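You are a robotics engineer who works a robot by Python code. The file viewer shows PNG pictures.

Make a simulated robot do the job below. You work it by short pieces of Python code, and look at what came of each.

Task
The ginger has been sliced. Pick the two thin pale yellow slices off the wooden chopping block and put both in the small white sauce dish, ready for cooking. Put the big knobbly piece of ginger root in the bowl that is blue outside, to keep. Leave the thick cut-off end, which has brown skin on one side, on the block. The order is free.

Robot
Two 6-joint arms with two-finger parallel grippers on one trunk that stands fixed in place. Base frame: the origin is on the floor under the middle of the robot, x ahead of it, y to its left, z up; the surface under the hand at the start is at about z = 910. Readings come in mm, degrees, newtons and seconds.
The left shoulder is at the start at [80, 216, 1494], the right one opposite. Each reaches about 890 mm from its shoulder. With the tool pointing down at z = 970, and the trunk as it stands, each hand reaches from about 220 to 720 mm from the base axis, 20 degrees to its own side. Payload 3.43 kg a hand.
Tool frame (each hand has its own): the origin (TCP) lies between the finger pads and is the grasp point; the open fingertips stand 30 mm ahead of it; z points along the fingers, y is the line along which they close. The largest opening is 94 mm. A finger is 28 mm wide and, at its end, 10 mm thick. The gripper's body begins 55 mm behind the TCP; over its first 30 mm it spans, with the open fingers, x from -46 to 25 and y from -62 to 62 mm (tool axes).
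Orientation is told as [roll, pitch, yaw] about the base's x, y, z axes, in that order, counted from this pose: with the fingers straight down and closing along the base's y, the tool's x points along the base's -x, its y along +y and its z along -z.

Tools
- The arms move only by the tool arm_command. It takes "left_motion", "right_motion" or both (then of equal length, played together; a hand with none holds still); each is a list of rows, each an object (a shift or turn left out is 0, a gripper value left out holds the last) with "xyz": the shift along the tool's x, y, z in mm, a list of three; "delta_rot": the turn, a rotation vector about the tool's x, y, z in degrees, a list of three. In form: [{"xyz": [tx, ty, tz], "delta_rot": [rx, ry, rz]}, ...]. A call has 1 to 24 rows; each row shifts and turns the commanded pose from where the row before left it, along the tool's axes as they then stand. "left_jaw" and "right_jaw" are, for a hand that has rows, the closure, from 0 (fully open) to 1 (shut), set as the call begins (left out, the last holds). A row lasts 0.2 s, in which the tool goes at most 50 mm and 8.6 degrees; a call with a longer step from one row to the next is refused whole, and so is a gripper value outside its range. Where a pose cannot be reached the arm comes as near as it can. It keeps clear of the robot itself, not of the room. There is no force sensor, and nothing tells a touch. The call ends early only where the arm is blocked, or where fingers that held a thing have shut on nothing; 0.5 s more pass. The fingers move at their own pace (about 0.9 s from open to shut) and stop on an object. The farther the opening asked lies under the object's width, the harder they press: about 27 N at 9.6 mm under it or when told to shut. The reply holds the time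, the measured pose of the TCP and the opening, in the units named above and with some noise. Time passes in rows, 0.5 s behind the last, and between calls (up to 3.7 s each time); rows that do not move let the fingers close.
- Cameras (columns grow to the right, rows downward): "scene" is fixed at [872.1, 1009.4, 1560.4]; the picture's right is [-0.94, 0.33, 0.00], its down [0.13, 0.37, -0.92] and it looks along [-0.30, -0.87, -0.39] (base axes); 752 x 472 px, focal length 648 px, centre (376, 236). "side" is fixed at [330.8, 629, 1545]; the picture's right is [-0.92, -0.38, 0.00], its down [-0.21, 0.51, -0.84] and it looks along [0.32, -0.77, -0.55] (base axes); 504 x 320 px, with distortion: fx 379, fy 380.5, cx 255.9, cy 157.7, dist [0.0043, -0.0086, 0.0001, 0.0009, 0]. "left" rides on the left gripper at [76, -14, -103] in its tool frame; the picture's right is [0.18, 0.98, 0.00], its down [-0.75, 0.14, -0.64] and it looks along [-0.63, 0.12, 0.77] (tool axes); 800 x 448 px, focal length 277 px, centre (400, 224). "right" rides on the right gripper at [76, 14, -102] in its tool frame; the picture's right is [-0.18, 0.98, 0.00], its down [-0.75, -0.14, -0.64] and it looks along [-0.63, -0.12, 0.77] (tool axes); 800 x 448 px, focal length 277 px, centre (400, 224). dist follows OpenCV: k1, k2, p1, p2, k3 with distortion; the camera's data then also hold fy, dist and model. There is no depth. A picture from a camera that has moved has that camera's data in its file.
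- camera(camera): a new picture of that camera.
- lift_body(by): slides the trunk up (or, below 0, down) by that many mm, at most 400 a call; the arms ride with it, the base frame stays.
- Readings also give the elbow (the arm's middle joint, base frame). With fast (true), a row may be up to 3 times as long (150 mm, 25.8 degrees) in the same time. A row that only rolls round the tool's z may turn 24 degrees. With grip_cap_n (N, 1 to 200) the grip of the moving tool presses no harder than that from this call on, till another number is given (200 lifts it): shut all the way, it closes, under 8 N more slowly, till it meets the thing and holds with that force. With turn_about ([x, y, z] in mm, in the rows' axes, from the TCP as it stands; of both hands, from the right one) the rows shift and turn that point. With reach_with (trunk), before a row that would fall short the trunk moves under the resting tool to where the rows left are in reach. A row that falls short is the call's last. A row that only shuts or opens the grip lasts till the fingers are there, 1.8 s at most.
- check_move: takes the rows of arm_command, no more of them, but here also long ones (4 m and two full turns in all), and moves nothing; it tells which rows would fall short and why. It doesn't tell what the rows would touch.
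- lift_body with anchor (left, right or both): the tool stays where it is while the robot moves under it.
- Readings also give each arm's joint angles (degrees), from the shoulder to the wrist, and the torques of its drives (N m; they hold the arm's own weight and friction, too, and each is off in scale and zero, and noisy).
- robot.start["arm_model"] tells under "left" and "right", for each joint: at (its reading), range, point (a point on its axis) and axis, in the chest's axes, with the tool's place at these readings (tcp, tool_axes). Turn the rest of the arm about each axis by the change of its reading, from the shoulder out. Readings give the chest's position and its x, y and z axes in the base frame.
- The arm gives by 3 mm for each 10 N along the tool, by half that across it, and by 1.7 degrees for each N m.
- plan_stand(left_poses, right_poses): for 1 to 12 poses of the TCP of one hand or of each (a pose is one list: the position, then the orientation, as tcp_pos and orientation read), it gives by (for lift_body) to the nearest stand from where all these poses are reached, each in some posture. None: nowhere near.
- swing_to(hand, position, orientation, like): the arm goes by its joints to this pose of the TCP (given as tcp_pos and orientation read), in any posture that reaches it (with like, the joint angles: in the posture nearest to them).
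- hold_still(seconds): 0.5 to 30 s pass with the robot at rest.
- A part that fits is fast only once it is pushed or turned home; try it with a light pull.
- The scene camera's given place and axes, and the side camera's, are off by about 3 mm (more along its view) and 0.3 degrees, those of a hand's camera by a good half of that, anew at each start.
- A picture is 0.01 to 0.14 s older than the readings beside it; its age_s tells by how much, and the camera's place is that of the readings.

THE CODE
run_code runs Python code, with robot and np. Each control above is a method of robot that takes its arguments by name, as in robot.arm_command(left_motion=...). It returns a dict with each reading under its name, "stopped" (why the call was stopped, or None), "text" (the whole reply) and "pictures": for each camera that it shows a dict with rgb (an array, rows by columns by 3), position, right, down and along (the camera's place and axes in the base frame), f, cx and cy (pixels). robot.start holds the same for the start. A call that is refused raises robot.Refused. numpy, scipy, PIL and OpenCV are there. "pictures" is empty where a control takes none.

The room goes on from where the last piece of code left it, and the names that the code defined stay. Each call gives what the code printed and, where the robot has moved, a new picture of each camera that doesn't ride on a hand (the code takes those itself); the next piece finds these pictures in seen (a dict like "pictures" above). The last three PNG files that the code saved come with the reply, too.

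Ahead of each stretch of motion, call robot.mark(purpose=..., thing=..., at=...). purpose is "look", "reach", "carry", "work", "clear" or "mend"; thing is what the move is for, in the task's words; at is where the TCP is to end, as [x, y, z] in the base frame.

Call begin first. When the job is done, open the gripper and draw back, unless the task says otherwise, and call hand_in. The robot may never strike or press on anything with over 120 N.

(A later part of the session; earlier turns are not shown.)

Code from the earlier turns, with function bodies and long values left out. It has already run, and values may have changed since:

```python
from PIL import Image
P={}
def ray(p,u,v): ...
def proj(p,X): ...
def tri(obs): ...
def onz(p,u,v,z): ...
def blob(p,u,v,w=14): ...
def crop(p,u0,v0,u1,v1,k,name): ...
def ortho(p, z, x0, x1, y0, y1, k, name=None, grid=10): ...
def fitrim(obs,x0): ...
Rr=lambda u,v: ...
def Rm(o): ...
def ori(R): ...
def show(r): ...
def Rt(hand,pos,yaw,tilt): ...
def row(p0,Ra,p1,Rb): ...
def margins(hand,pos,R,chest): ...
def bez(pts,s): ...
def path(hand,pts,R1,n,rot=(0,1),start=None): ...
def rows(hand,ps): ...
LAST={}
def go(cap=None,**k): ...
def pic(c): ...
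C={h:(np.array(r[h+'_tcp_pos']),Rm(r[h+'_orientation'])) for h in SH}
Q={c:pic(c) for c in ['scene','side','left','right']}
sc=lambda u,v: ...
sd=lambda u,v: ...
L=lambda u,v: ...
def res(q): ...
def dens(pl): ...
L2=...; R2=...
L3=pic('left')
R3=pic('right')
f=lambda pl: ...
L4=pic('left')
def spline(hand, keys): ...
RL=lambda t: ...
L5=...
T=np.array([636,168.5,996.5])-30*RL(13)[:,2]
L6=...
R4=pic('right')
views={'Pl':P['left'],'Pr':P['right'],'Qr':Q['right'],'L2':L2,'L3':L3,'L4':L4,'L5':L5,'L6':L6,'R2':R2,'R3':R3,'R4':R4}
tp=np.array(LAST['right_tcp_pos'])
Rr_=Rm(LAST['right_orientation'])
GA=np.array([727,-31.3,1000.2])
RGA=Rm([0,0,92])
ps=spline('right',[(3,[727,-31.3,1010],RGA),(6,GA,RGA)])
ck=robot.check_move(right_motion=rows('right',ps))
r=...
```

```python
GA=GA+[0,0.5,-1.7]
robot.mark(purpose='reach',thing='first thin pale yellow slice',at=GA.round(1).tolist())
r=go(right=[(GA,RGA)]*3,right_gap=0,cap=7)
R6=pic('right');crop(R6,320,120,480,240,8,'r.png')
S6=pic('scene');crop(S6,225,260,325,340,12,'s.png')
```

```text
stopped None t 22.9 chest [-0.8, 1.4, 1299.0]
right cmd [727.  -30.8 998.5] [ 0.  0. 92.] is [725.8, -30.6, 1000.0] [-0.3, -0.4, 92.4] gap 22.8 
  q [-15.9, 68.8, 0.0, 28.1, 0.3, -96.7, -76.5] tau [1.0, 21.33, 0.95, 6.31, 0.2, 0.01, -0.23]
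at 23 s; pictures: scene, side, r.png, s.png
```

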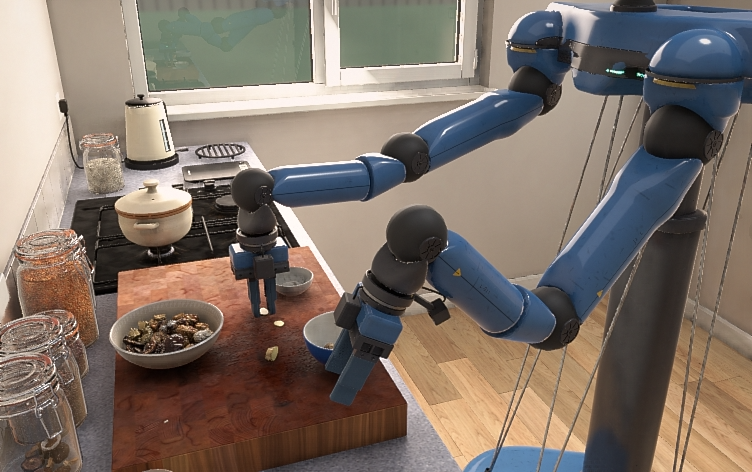

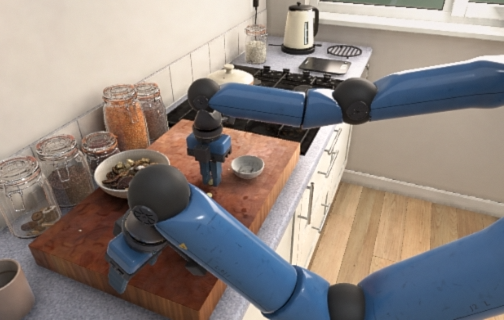

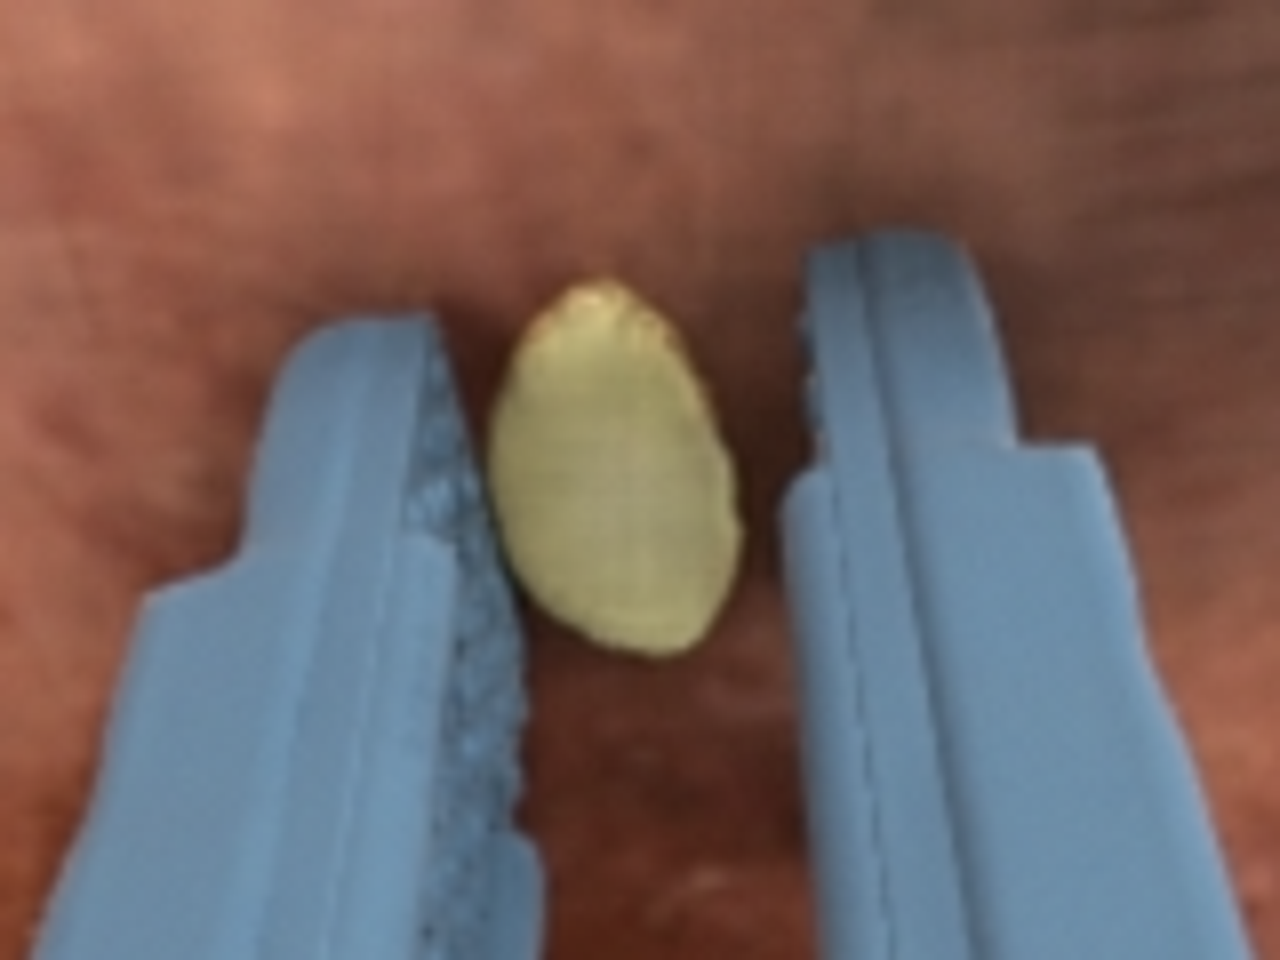

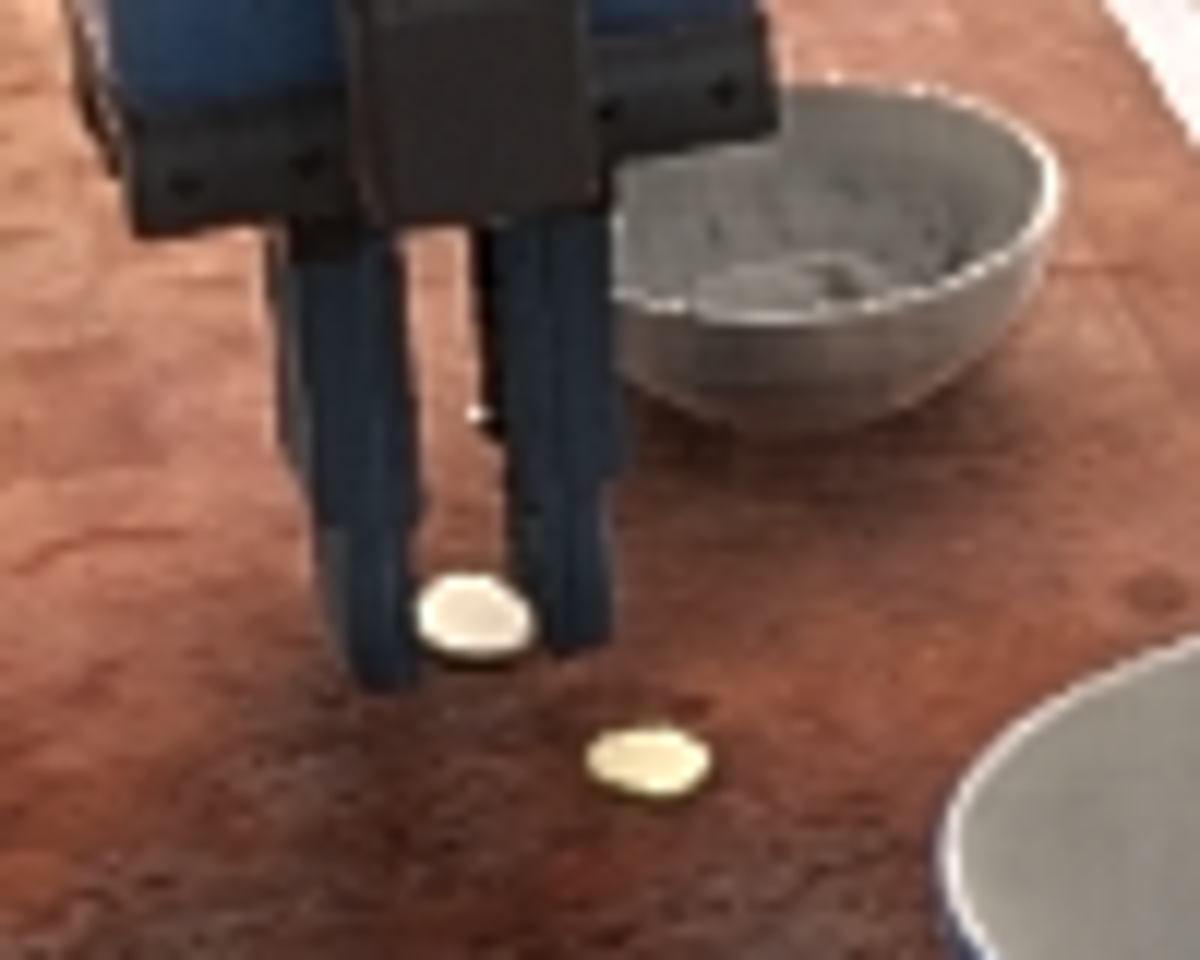

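```python
R7=pic('right');crop(R7,320,120,480,240,8,'r.png')
h=lambda p,*a:[(p,u/2,v/2) for u,v in a]
print('dish rim',fitrim(h(P['right'],(966,110),(1050,200),(1186,40),(1140,150))+h(Q['right'],(996,140),(1085,234),(1261,50),(1200,172))+h(R4,(886,20),(930,145),(1060,198),(1200,152),(1345,8))+h(R2,(878,8),(1005,136),(1120,88))+h(P['left'],(60,96))+h(L5,(165,363),(60,340))+h(L6,(90,464))+h(L2,(10,286)),[658,-99,998,42]))
s6=lambda u,v:(S6,225+u/12,260+v/12)
print('floor far edge',[onz(*s6(810,252),z).round(1) for z in(972,975,978)])
print('floor side',[[onz(P['side'],130+u/7,140+v/7,z).round(1) for u,v in[(770,210),(820,181),(868,200)]] for z in(973,976)])
ortho(R4,977,600,720,-160,-40,8,'o.png');ortho(Q['right'],977,600,720,-160,-40,8,'o2.png')
for t in(10,12,14,16):
    R=Rt('right',[658,-99],92,t);print(t,margins('right',np.array([658,-99,985])-30*R[:,2],R,1299))
```

```text
dish rim (array([657.4, -99.7, 999.4,  42. ]), array([-0.5,  0.3, -0. ,  0.2,  0.1,  0.8, -0.1, -0.7, -0.8,  0.1, -0.7,
       -0.1,  0.6,  1.3,  0.8, -0.2, -0.8, -0.2, -0.1,  0.4, -0.4]))
floor far edge [array([ 649.3, -128.2,  972. ]), array([ 650.4, -122.4,  975. ]), array([ 651.5, -116.6,  978. ])]
floor side [[array([ 678.4, -104.4,  973. ]), array([ 668.7, -128.9,  973. ]), array([ 647.1, -124.3,  973. ])], [array([ 676.6, -100.5,  976. ]), array([ 667., -125.,  976.]), array([ 645.4, -120.4,  976. ])]]
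10 (556, 116.5)
12 (548, 115.4)
14 (540, 114.3)
16 (533, 113.0)
at 23 s; pictures: r.png, o.png, o2.png
```

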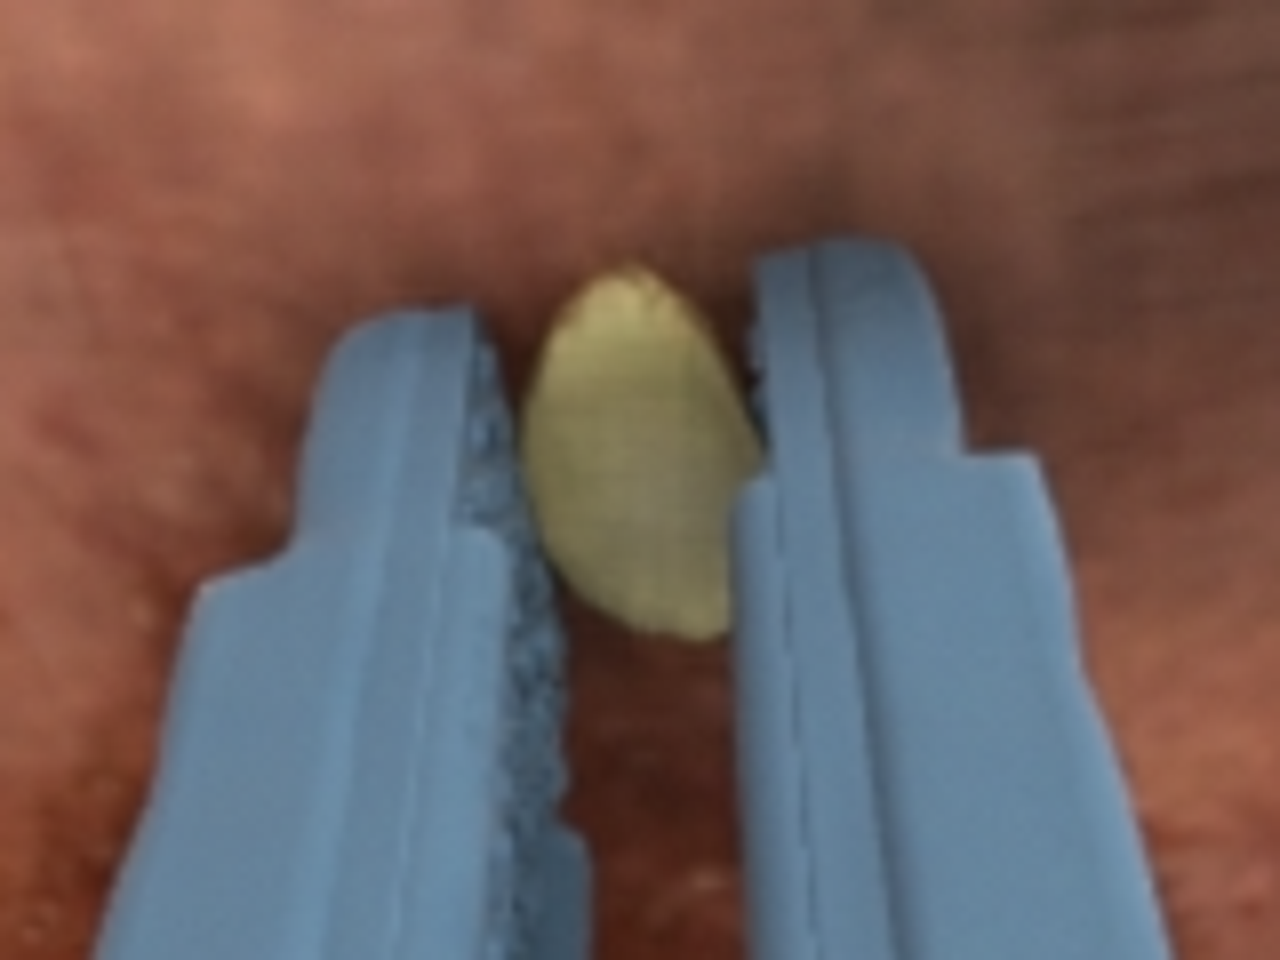

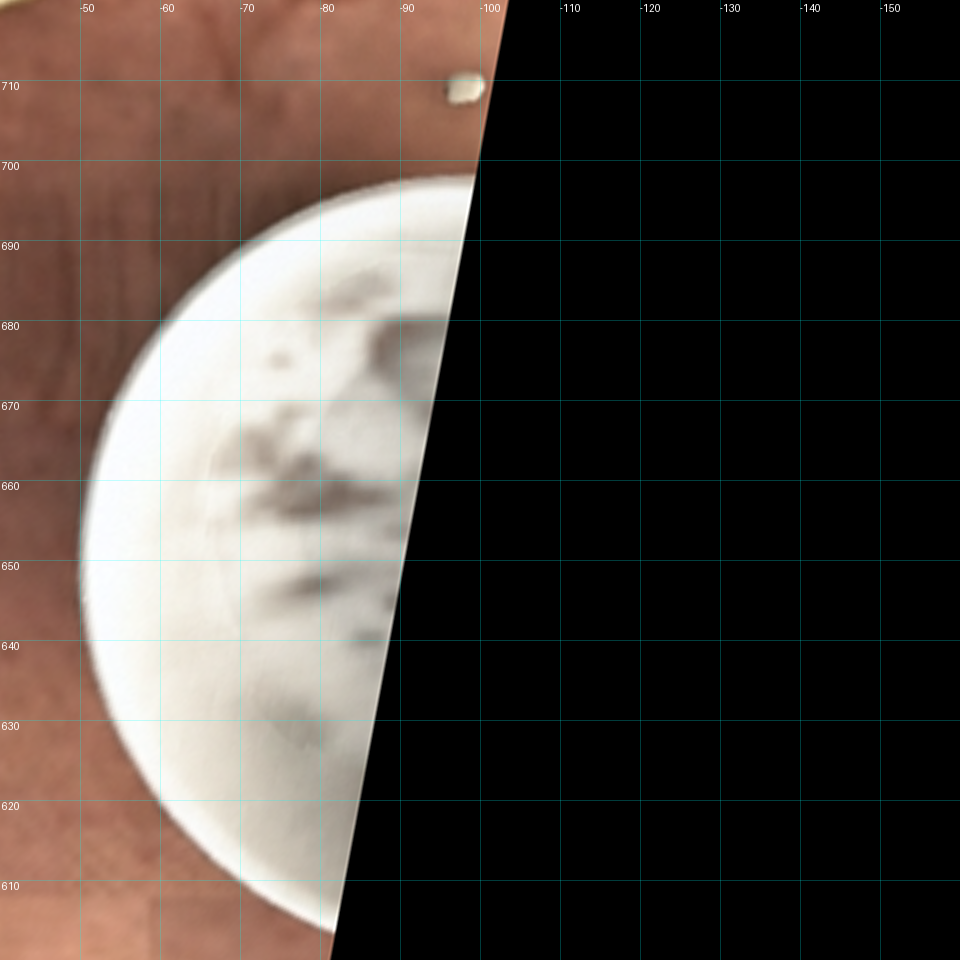

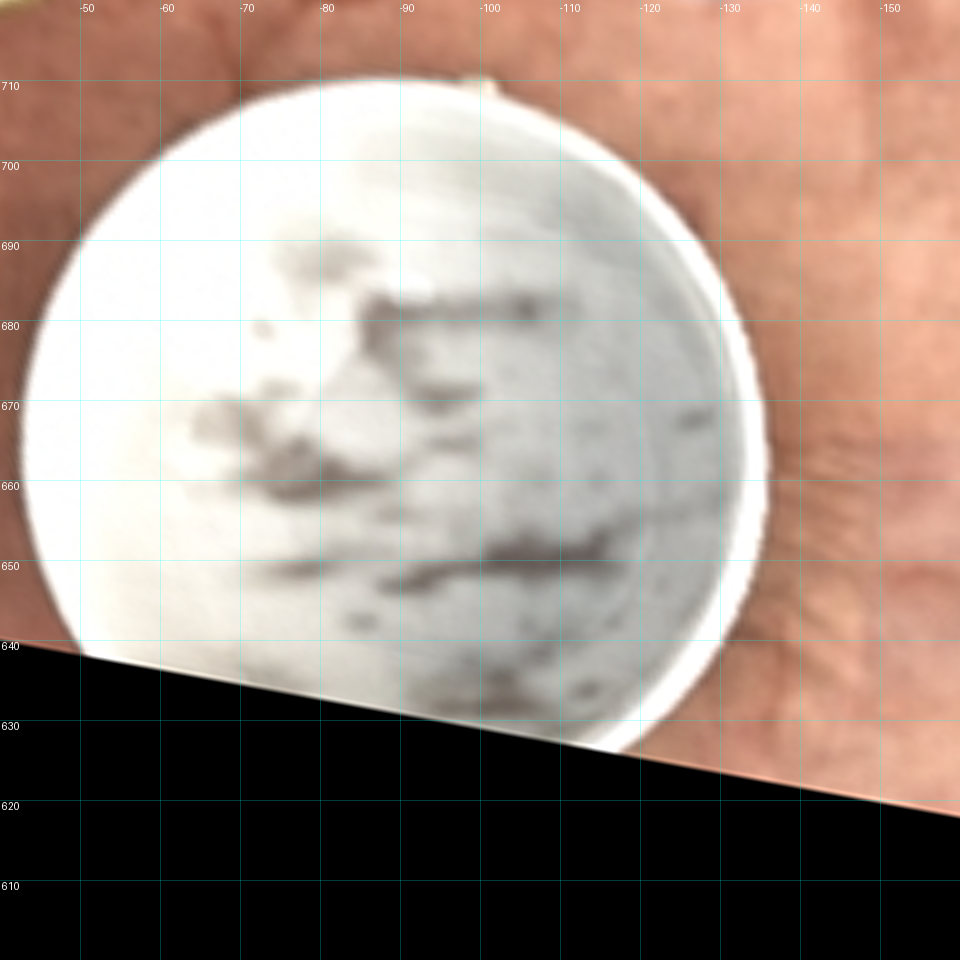

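```python
RD=lambda t,yaw=92:Rt('right',[658,-99],yaw,t)
TA=np.array([665,-99,987])-30*RD(15)[:,2]
ps=spline('right',[(2,[726,-31,1014],RGA),(5,[708,-50,1044],RD(9)),(7,[678,-80,1045],RD(18)),(10,[658,-100,1036],RD(20))])
print([margins('right',*p,1299) for p in ps])
ck=robot.check_move(right_motion=rows('right',ps));show(ck)
if 'every row' in ck['text']:
    robot.mark(purpose='carry',thing='first thin pale yellow slice',at=TA.round(1).tolist())
    r=go(right=ps)
    R8=pic('right');Image.fromarray(R8['rgb']).resize((1600,896),Image.LANCZOS).save('r.png')
    crop(pic('scene'),235,240,335,340,10,'s.png')
```

```text
[(679, 96.3), (677, 98.5), (667, 102.9), (645, 107.3), (620, 109.5), (585, 110.7), (554, 111.3), (539, 111.9), (529, 112.0), (525, 112.0)]
every row is in reach
stopped None t 25.7 chest [-0.3, 1.1, 1299.0]
right cmd [ 658. -100. 1036.] [-19.8  -3.2  92.6] is [657.8, -100.1, 1035.8] [-19.5, -3.2, 92.6] gap 15.2 
  q [-11.2, 39.5, 0.0, 92.7, 0.2, -112.5, -80.7] tau [1.25, 16.61, 0.86, 6.18, 0.22, 0.34, -0.14]
at 26 s; pictures: scene, side, r.png, s.png
```

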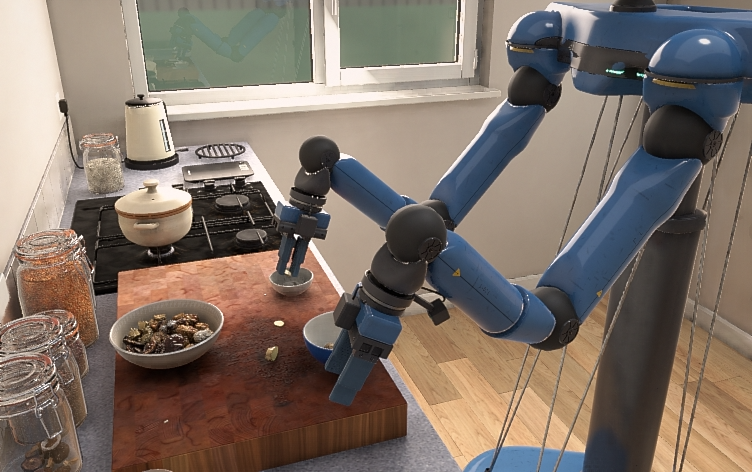

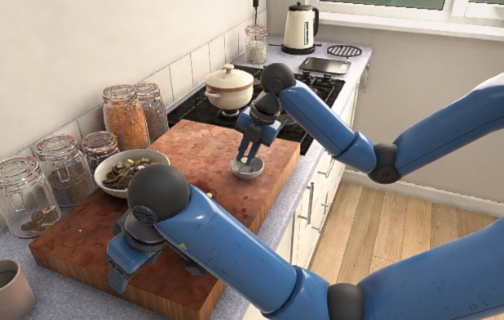

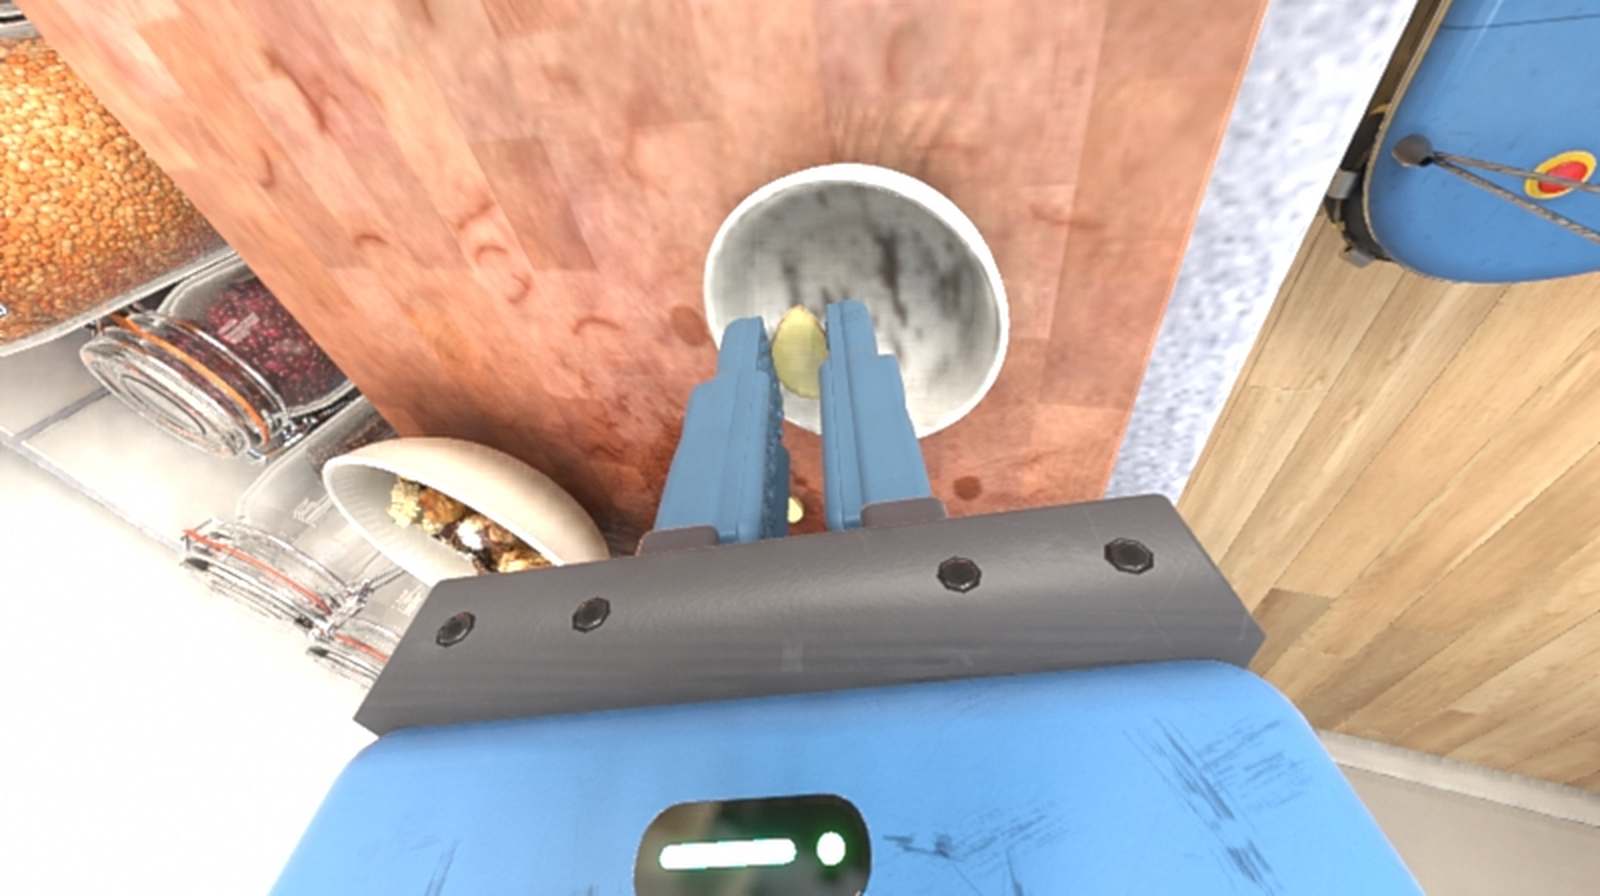

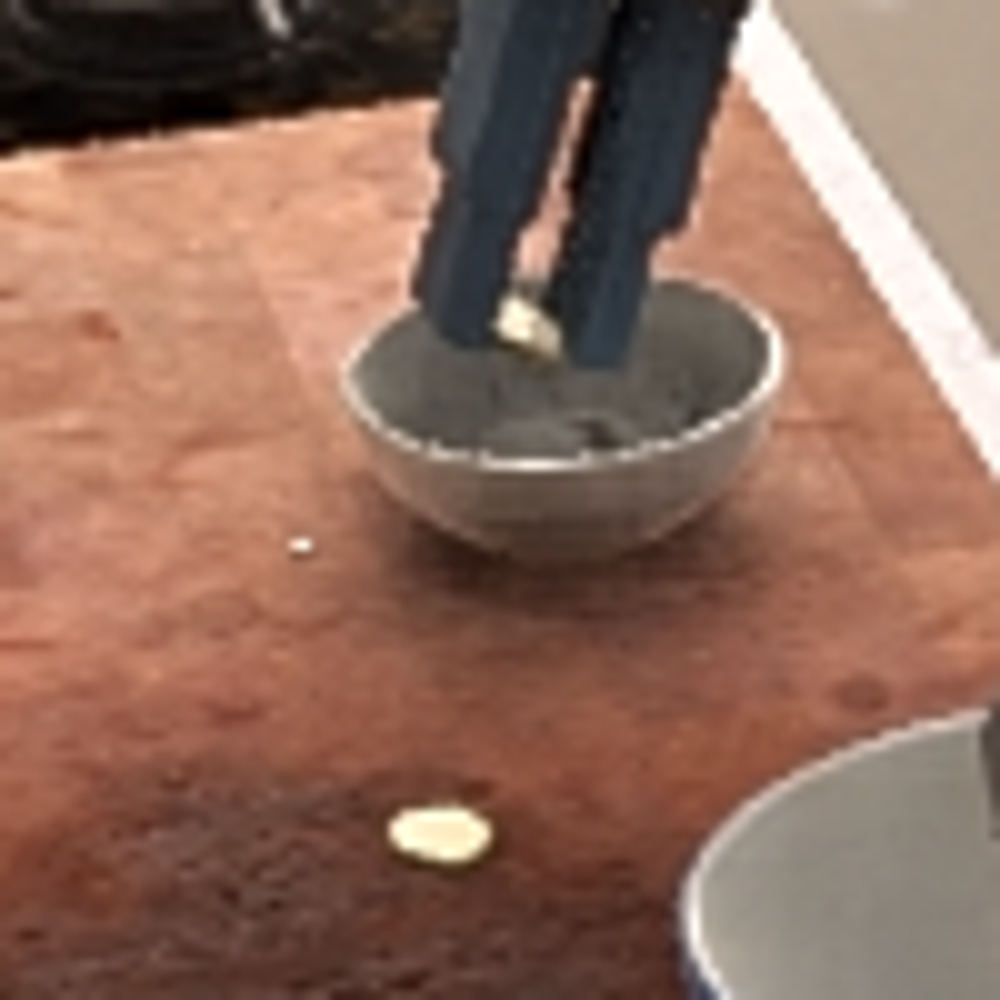

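```python
r=go(right=path('right',[TA],RD(15),3))
if not r['stopped']:
    robot.mark(purpose='clear',thing='first thin pale yellow slice',at=[660,-96,1042])
    r=go(right=[C['right']],right_gap=26,cap=8)
R9=pic('right');crop(R9,300,80,520,260,6,'r.png')
for p in(L3,L4):
    im=np.array(ortho(p,973,690,725,0,36,8,grid=0))[...,1]>150
    i,j=np.nonzero(im);pts=np.stack([725-(i+.5)/8,36-(j+.5)/8],1)
    print(pts.mean(0),{a:round(float(np.ptp(pts@[np.cos(np.radians(a)),np.sin(np.radians(a))])),1) for a in range(-30,70,10)})
S9=pic('scene');print(blob(S9,279,323,8))
```

```text
stopped None t 26.8 chest [-0.3, 1.3, 1299.0]
right cmd [ 657.4 -100.5 1016. ] [-14.8  -2.4  92.3] is [656.4, -101.3, 1015.7] [-14.7, -2.8, 92.5] gap 15.2 
  q [-11.2, 40.3, 0.0, 87.8, 0.4, -113.2, -80.7] tau [1.42, 16.87, 0.59, 6.36, 0.15, 0.22, -0.22]
stopped None t 27.6 chest [-0.0, -0.3, 1300.0]
right cmd [ 657.4 -100.5 1016. ] [-14.8  -2.4  92.3] is [656.8, -101.6, 1015.3] [-14.7, -2.8, 92.5] gap 26.0 
  q [-11.1, 40.3, 0.0, 87.8, 0.4, -113.1, -80.7] tau [1.6, 17.6, 0.94, 6.7, 0.13, 0.23, -0.23]
[707.0676361  18.9408945] {-30: 18.0, -20: 17.7, -10: 17.1, 0: 16.4, 10: 16.2, 20: 16.1, 30: 16.2, 40: 16.2, 50: 17.0, 60: 17.9}
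[708.06962025  18.4858329 ] {-30: 18.0, -20: 17.7, -10: 17.1, 0: 16.5, 10: 16.2, 20: 16.0, 30: 16.1, 40: 16.1, 50: 16.8, 60: 17.8}
(np.float64(279.0494408475574), np.float64(323.2974543849323))
at 28 s; pictures: scene, side, r.png
```

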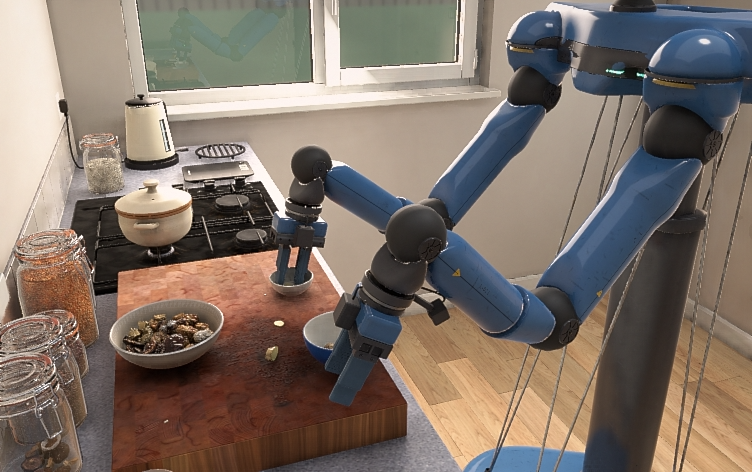

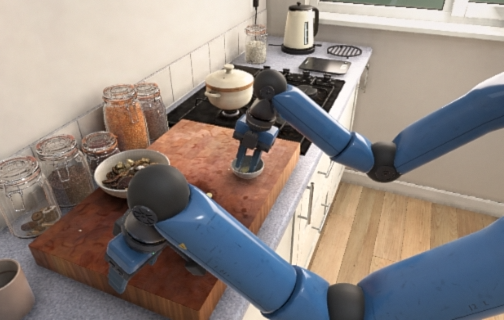

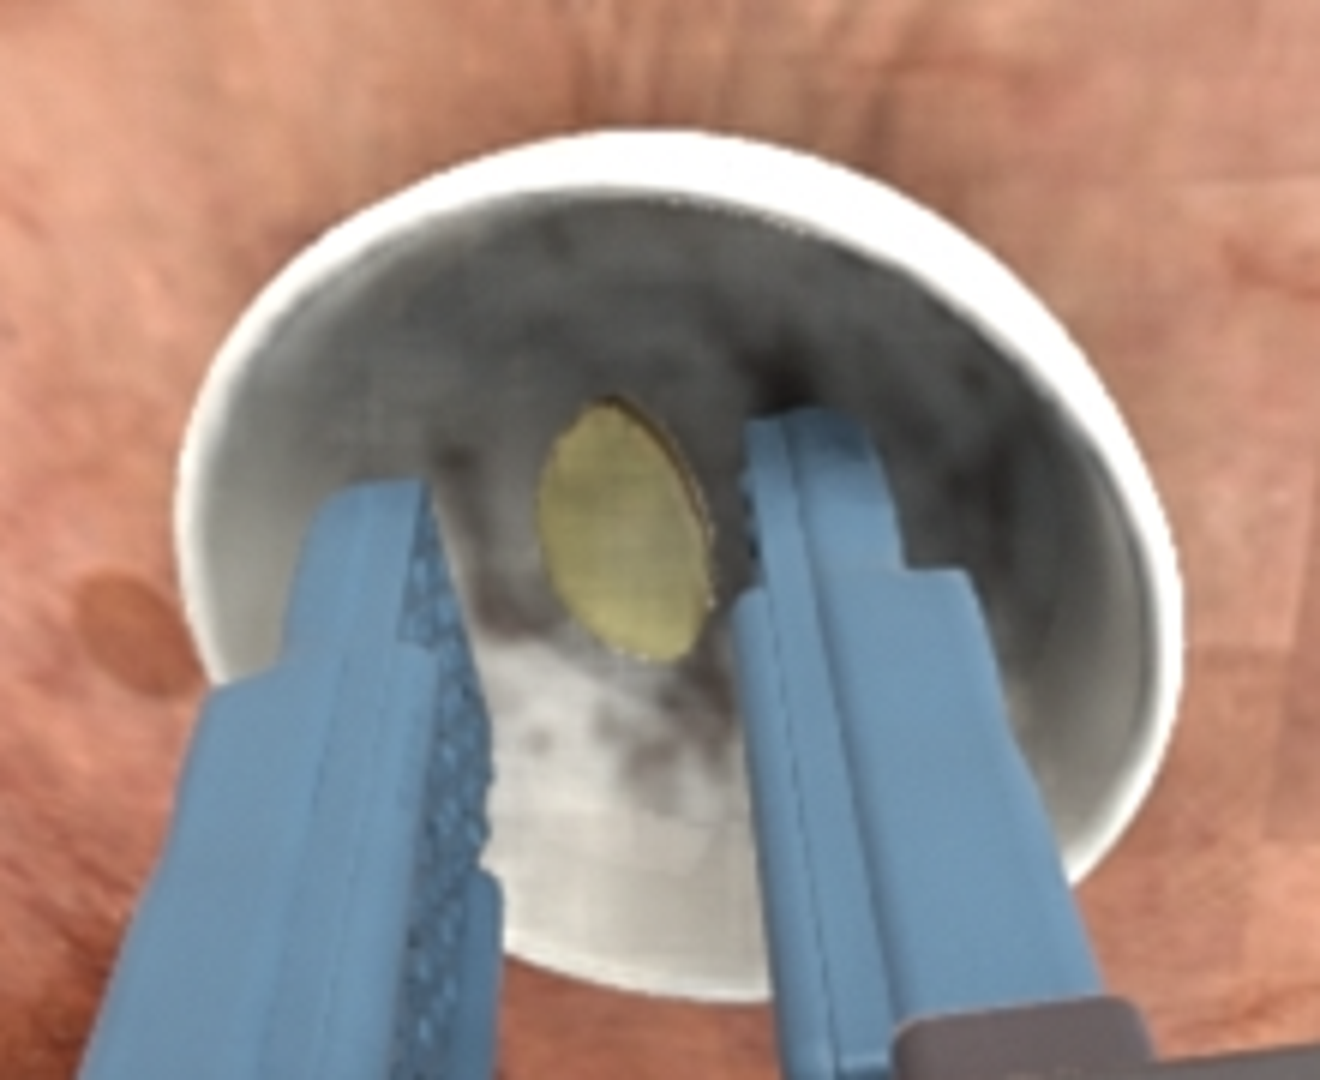

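```python
GB=np.array([707,19.2,998.5]);RGB_=Rm([0,0,110])
ps=spline('right',[(2,[659,-98,1040],RD(21)),(4,[677,-66,1048],RD(19,96)),(7,[703,4,1026],RD(5,106)),(9,[707,19.2,1008],RGB_),(12,GB,RGB_)])
print([margins('right',*p,1299) for p in ps])
ck=robot.check_move(right_motion=rows('right',ps));show(ck)
if 'every row' in ck['text']:
    robot.mark(purpose='reach',thing='second thin pale yellow slice',at=GB.tolist())
    r=go(right=ps,right_gap=29)
    R10=pic('right');crop(R10,320,120,480,240,8,'r.png')
    crop(pic('scene'),235,260,335,350,10,'s.png')
```

```text
[(532, 112.3), (522, 111.6), (533, 111.5), (552, 110.7), (580, 109.9), (618, 108.5), (647, 105.8), (666, 102.3), (676, 98.9), (676, 98.2), (677, 97.6), (677, 97.3)]
every row is in reach
stopped None t 30.3 chest [-0.2, -0.3, 1300.0]
right cmd [707.   19.2 998.5] [  0.   0. 110.] is [705.9, 18.8, 998.8] [0.0, -0.1, 110.2] gap 29.3 
  q [-20.5, 67.1, 0.0, 31.6, 0.1, -98.7, -89.6] tau [0.97, 21.37, 0.62, 5.97, 0.17, 0.16, -0.25]
at 30 s; pictures: scene, side, r.png, s.png
```

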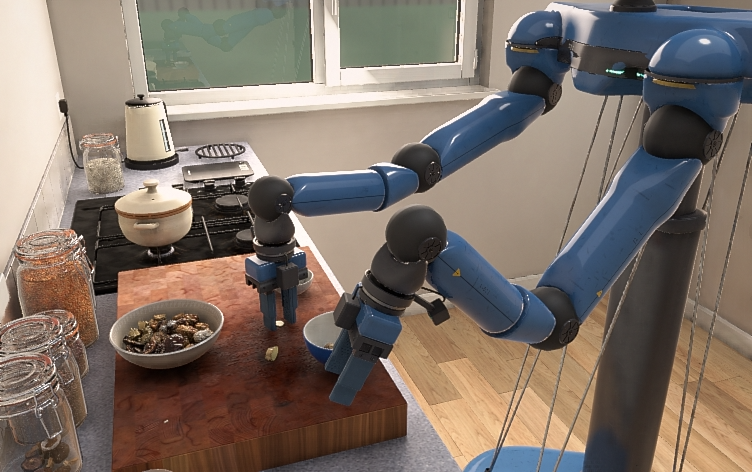

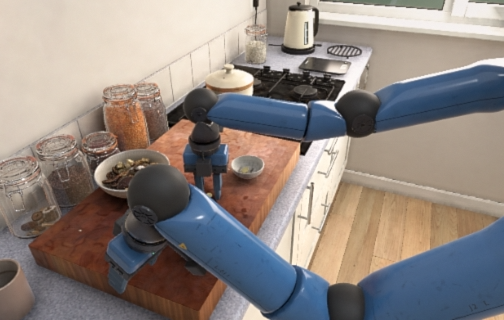

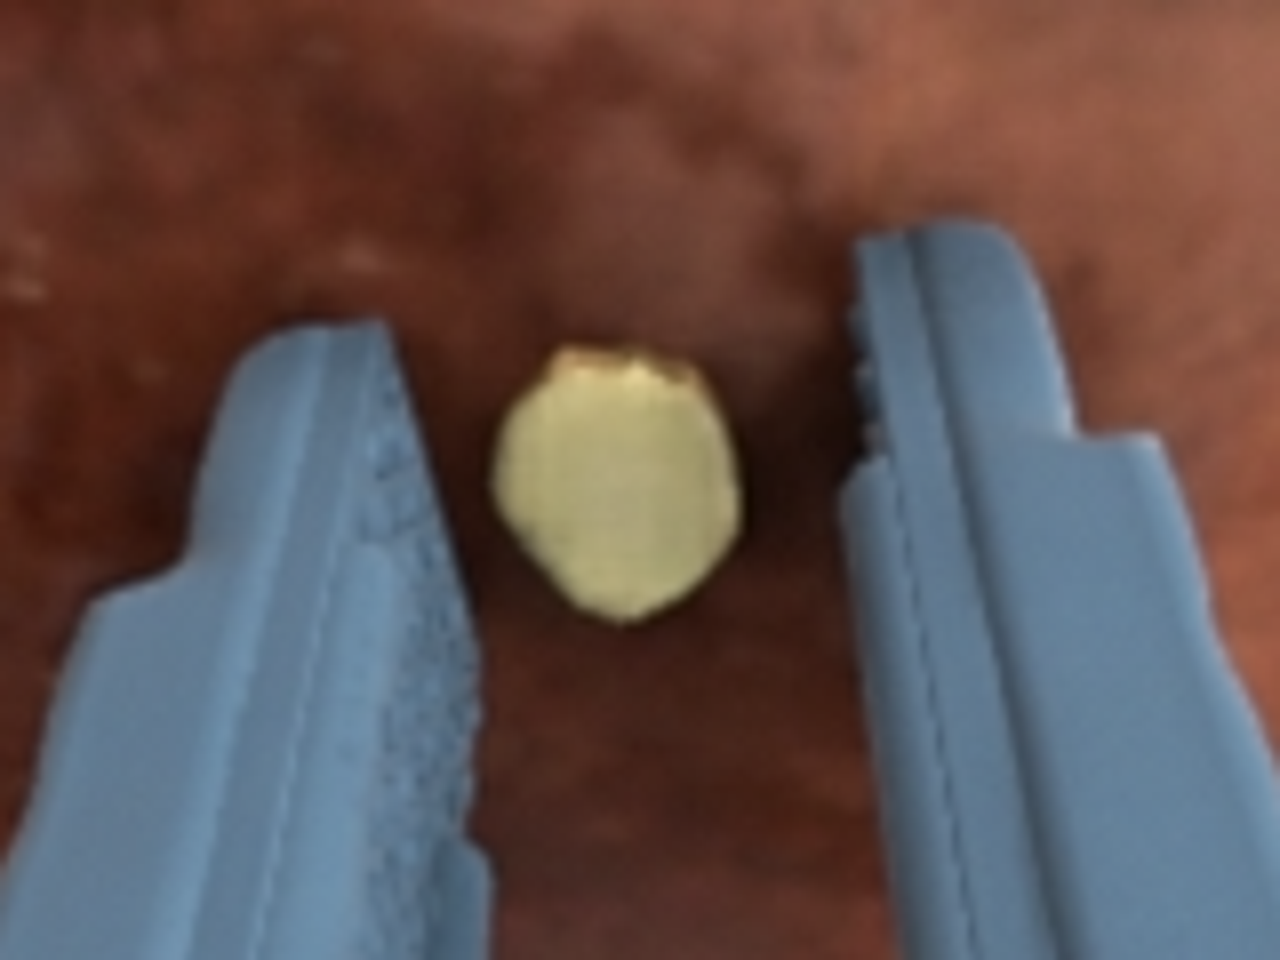

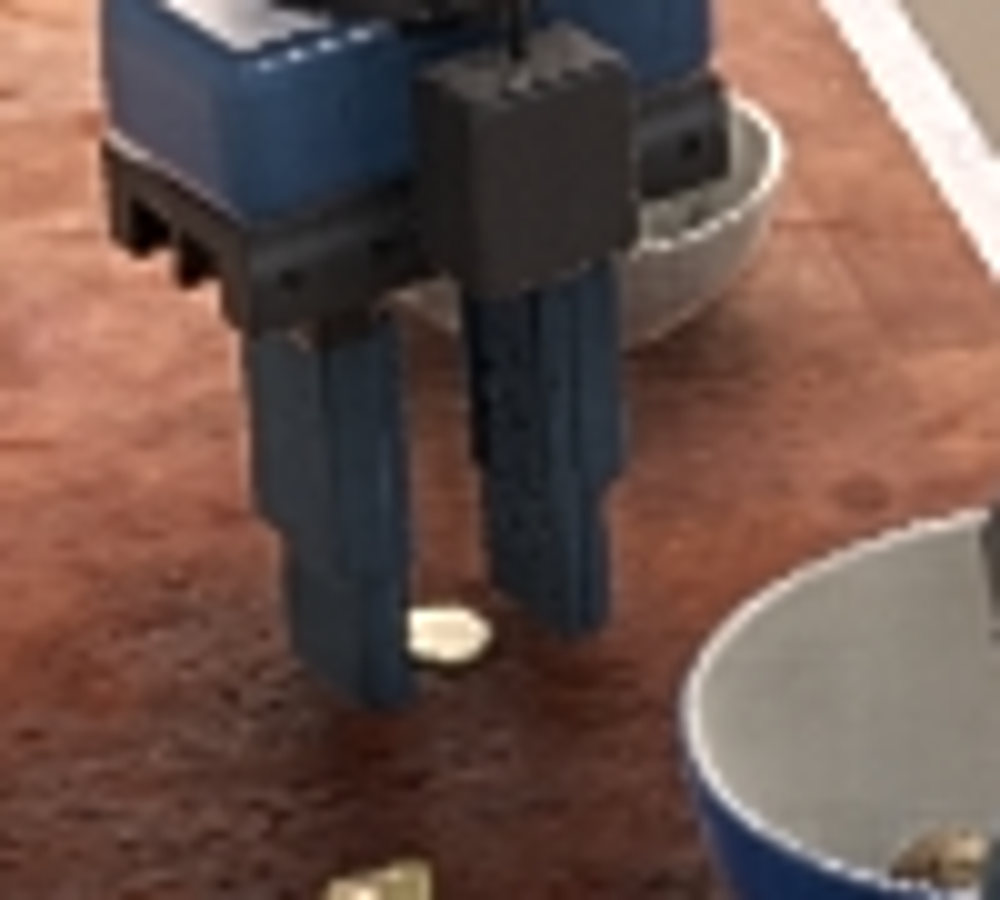

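```python
r=go(right=[C['right']],right_gap=0,cap=7)
if r['right_finger_gap']>17:
    r=robot.hold_still(seconds=0.5);print(r['right_finger_gap'])
TB=np.array([656,-99,991])-30*RD(16,100)[:,2]
if 12<r['right_finger_gap']<17.5:
    ps=spline('right',[(2,[706,19,1014],RGB_),(5,[694,-18,1044],RD(10,106)),(8,[668,-78,1045],RD(19,101)),(11,[651,-100,1036],RD(21,100))])
    print([margins('right',*p,1299) for p in ps],margins('right',TB,RD(16,100),1299))
    ck=robot.check_move(right_motion=rows('right',ps));show(ck)
    if 'every row' in ck['text']:
        robot.mark(purpose='carry',thing='second thin pale yellow slice',at=TB.round(1).tolist())
        r=go(right=ps)
R11=pic('right');crop(R11,300,60,520,260,6,'r.png')
crop(pic('scene'),235,240,335,340,10,'s.png')
```

```text
stopped None t 31.9 chest [-0.2, -0.3, 1299.9]
right cmd [707.   19.2 998.5] [  0.   0. 110.] is [705.8, 18.9, 999.4] [0.0, 0.0, 110.2] gap 15.2 
  q [-20.6, 67.6, 0.0, 30.6, 0.0, -98.3, -89.6] tau [1.19, 21.45, 0.83, 6.68, 0.13, 0.06, -0.22]
[(676, 98.4), (674, 100.3), (662, 104.5), (637, 108.3), (613, 110.0), (587, 110.9), (560, 111.5), (541, 111.9), (529, 112.2), (519, 112.2), (515, 112.2)] (530, 114.1)
every row is in reach
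stopped None t 34.6 chest [0.1, -0.2, 1299.9]
right cmd [ 651. -100. 1036.] [-21.   -0.5 100.1] is [649.8, -100.0, 1035.1] [-20.9, -1.0, 100.5] gap 15.2 
  q [-11.2, 37.9, 0.0, 95.5, 0.8, -112.5, -88.6] tau [1.87, 16.74, 0.32, 5.37, 0.22, 0.5, -0.15]
at 35 s; pictures: scene, side, r.png, s.png
```

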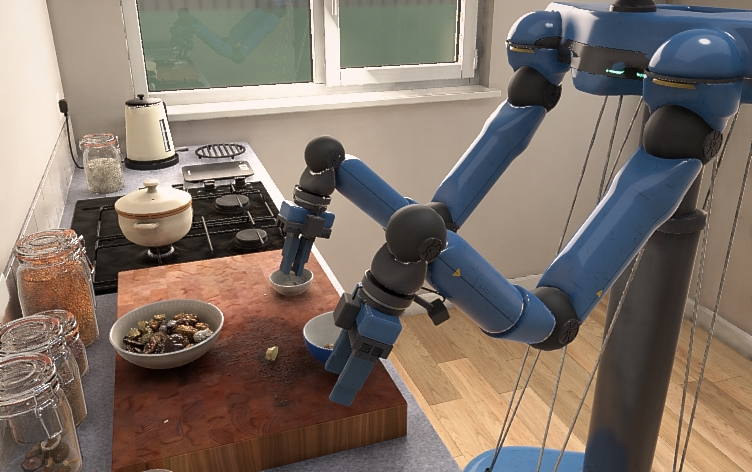

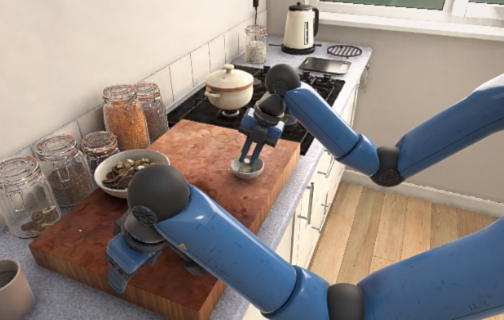

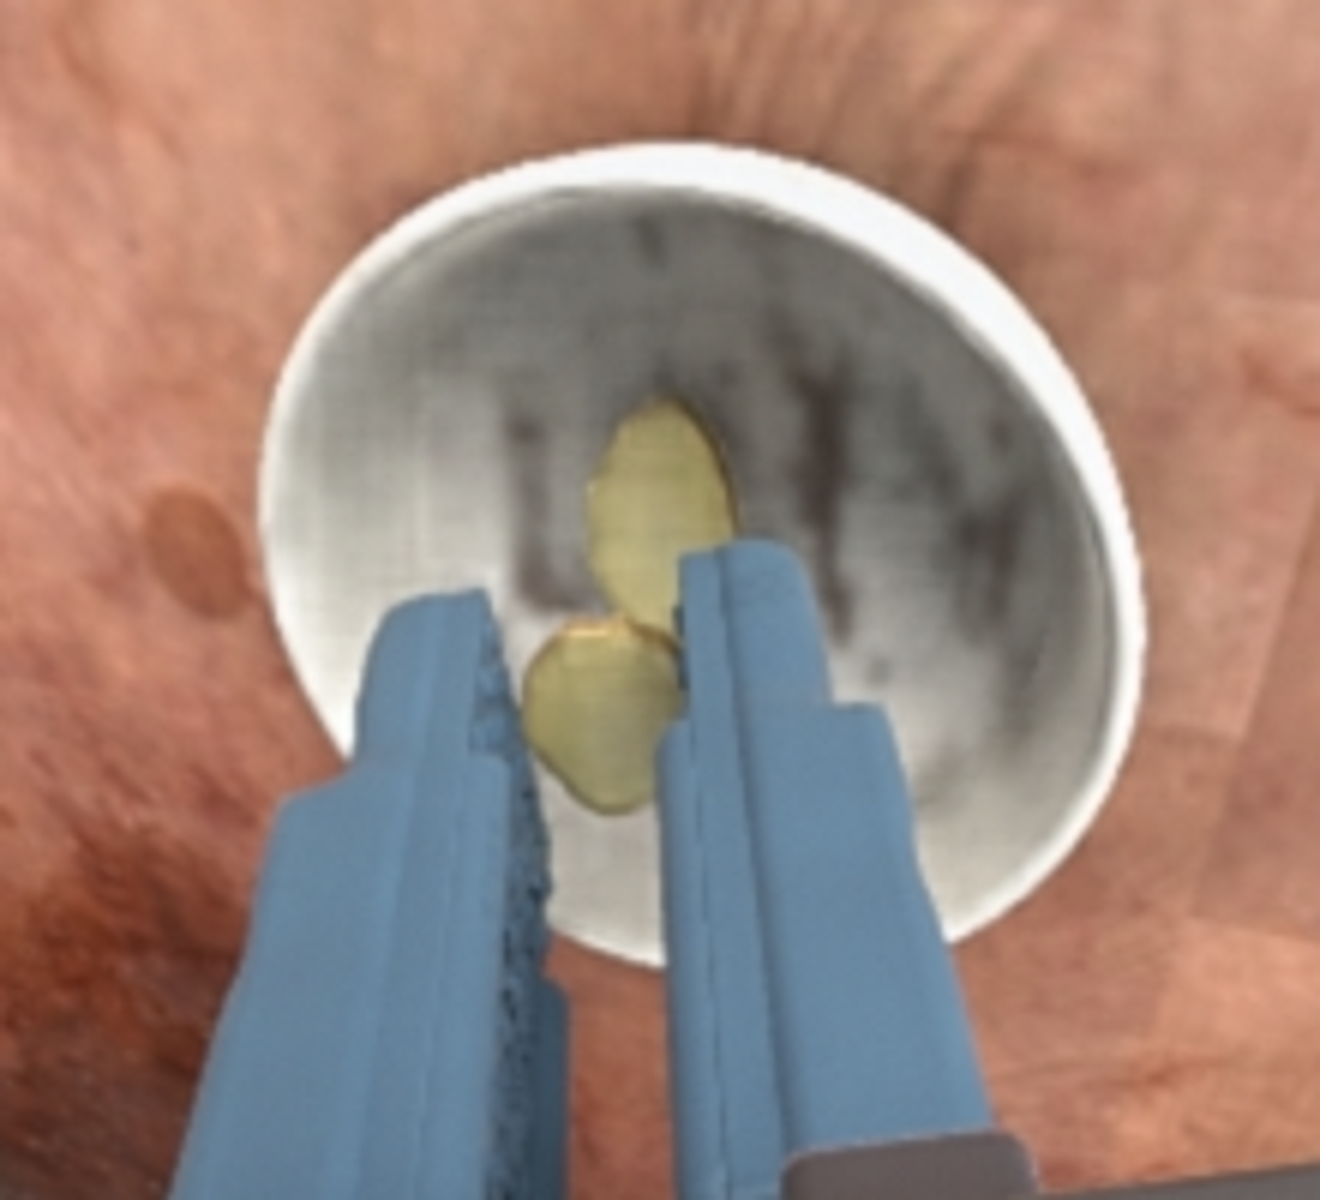

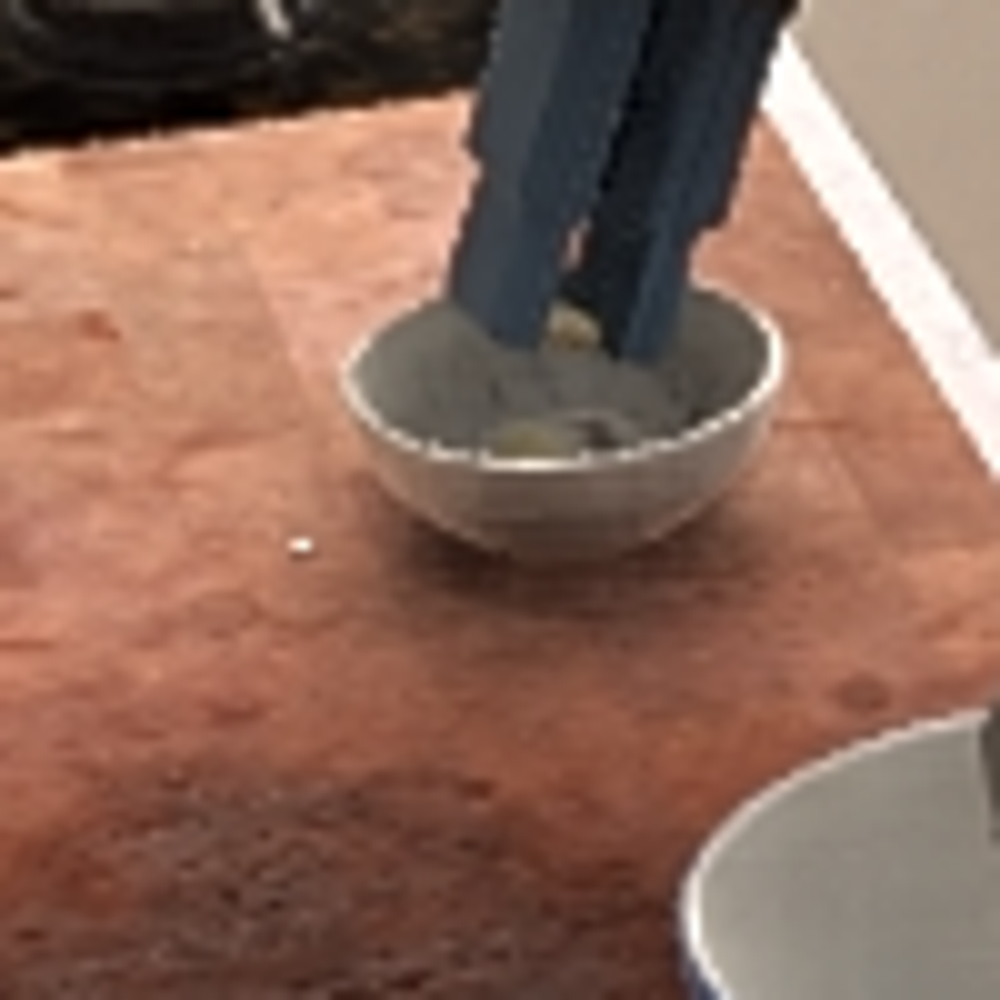

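```python
r=go(right=path('right',[TB],RD(16,100),3))
if not r['stopped']:
    robot.mark(purpose='clear',thing='second thin pale yellow slice',at=[665,-165,1125])
    r=go(right=[C['right']],right_gap=25,cap=8)
R12=pic('right');crop(R12,300,80,520,260,6,'r.png')
```

```text
stopped None t 35.7 chest [-0.1, -0.3, 1299.9]
right cmd [ 647.9 -100.6 1019.8] [-16.   -0.4 100.1] is [646.5, -101.7, 1018.7] [-15.9, -0.7, 100.3] gap 15.2 
  q [-11.2, 38.7, 0.0, 91.5, 0.5, -114.3, -88.8] tau [0.79, 16.39, 0.74, 6.47, 0.07, 0.48, -0.14]
stopped None t 36.5 chest [-0.0, -0.3, 1300.0]
right cmd [ 647.9 -100.6 1019.8] [-16.   -0.4 100.1] is [648.4, -100.6, 1020.0] [-15.9, -0.7, 100.3] gap 24.8 
  q [-11.2, 38.8, 0.0, 91.4, 0.5, -114.3, -88.8] tau [1.38, 17.14, 0.3, 6.11, 0.2, 0.34, -0.18]
at 37 s; pictures: scene, side, r.png
```

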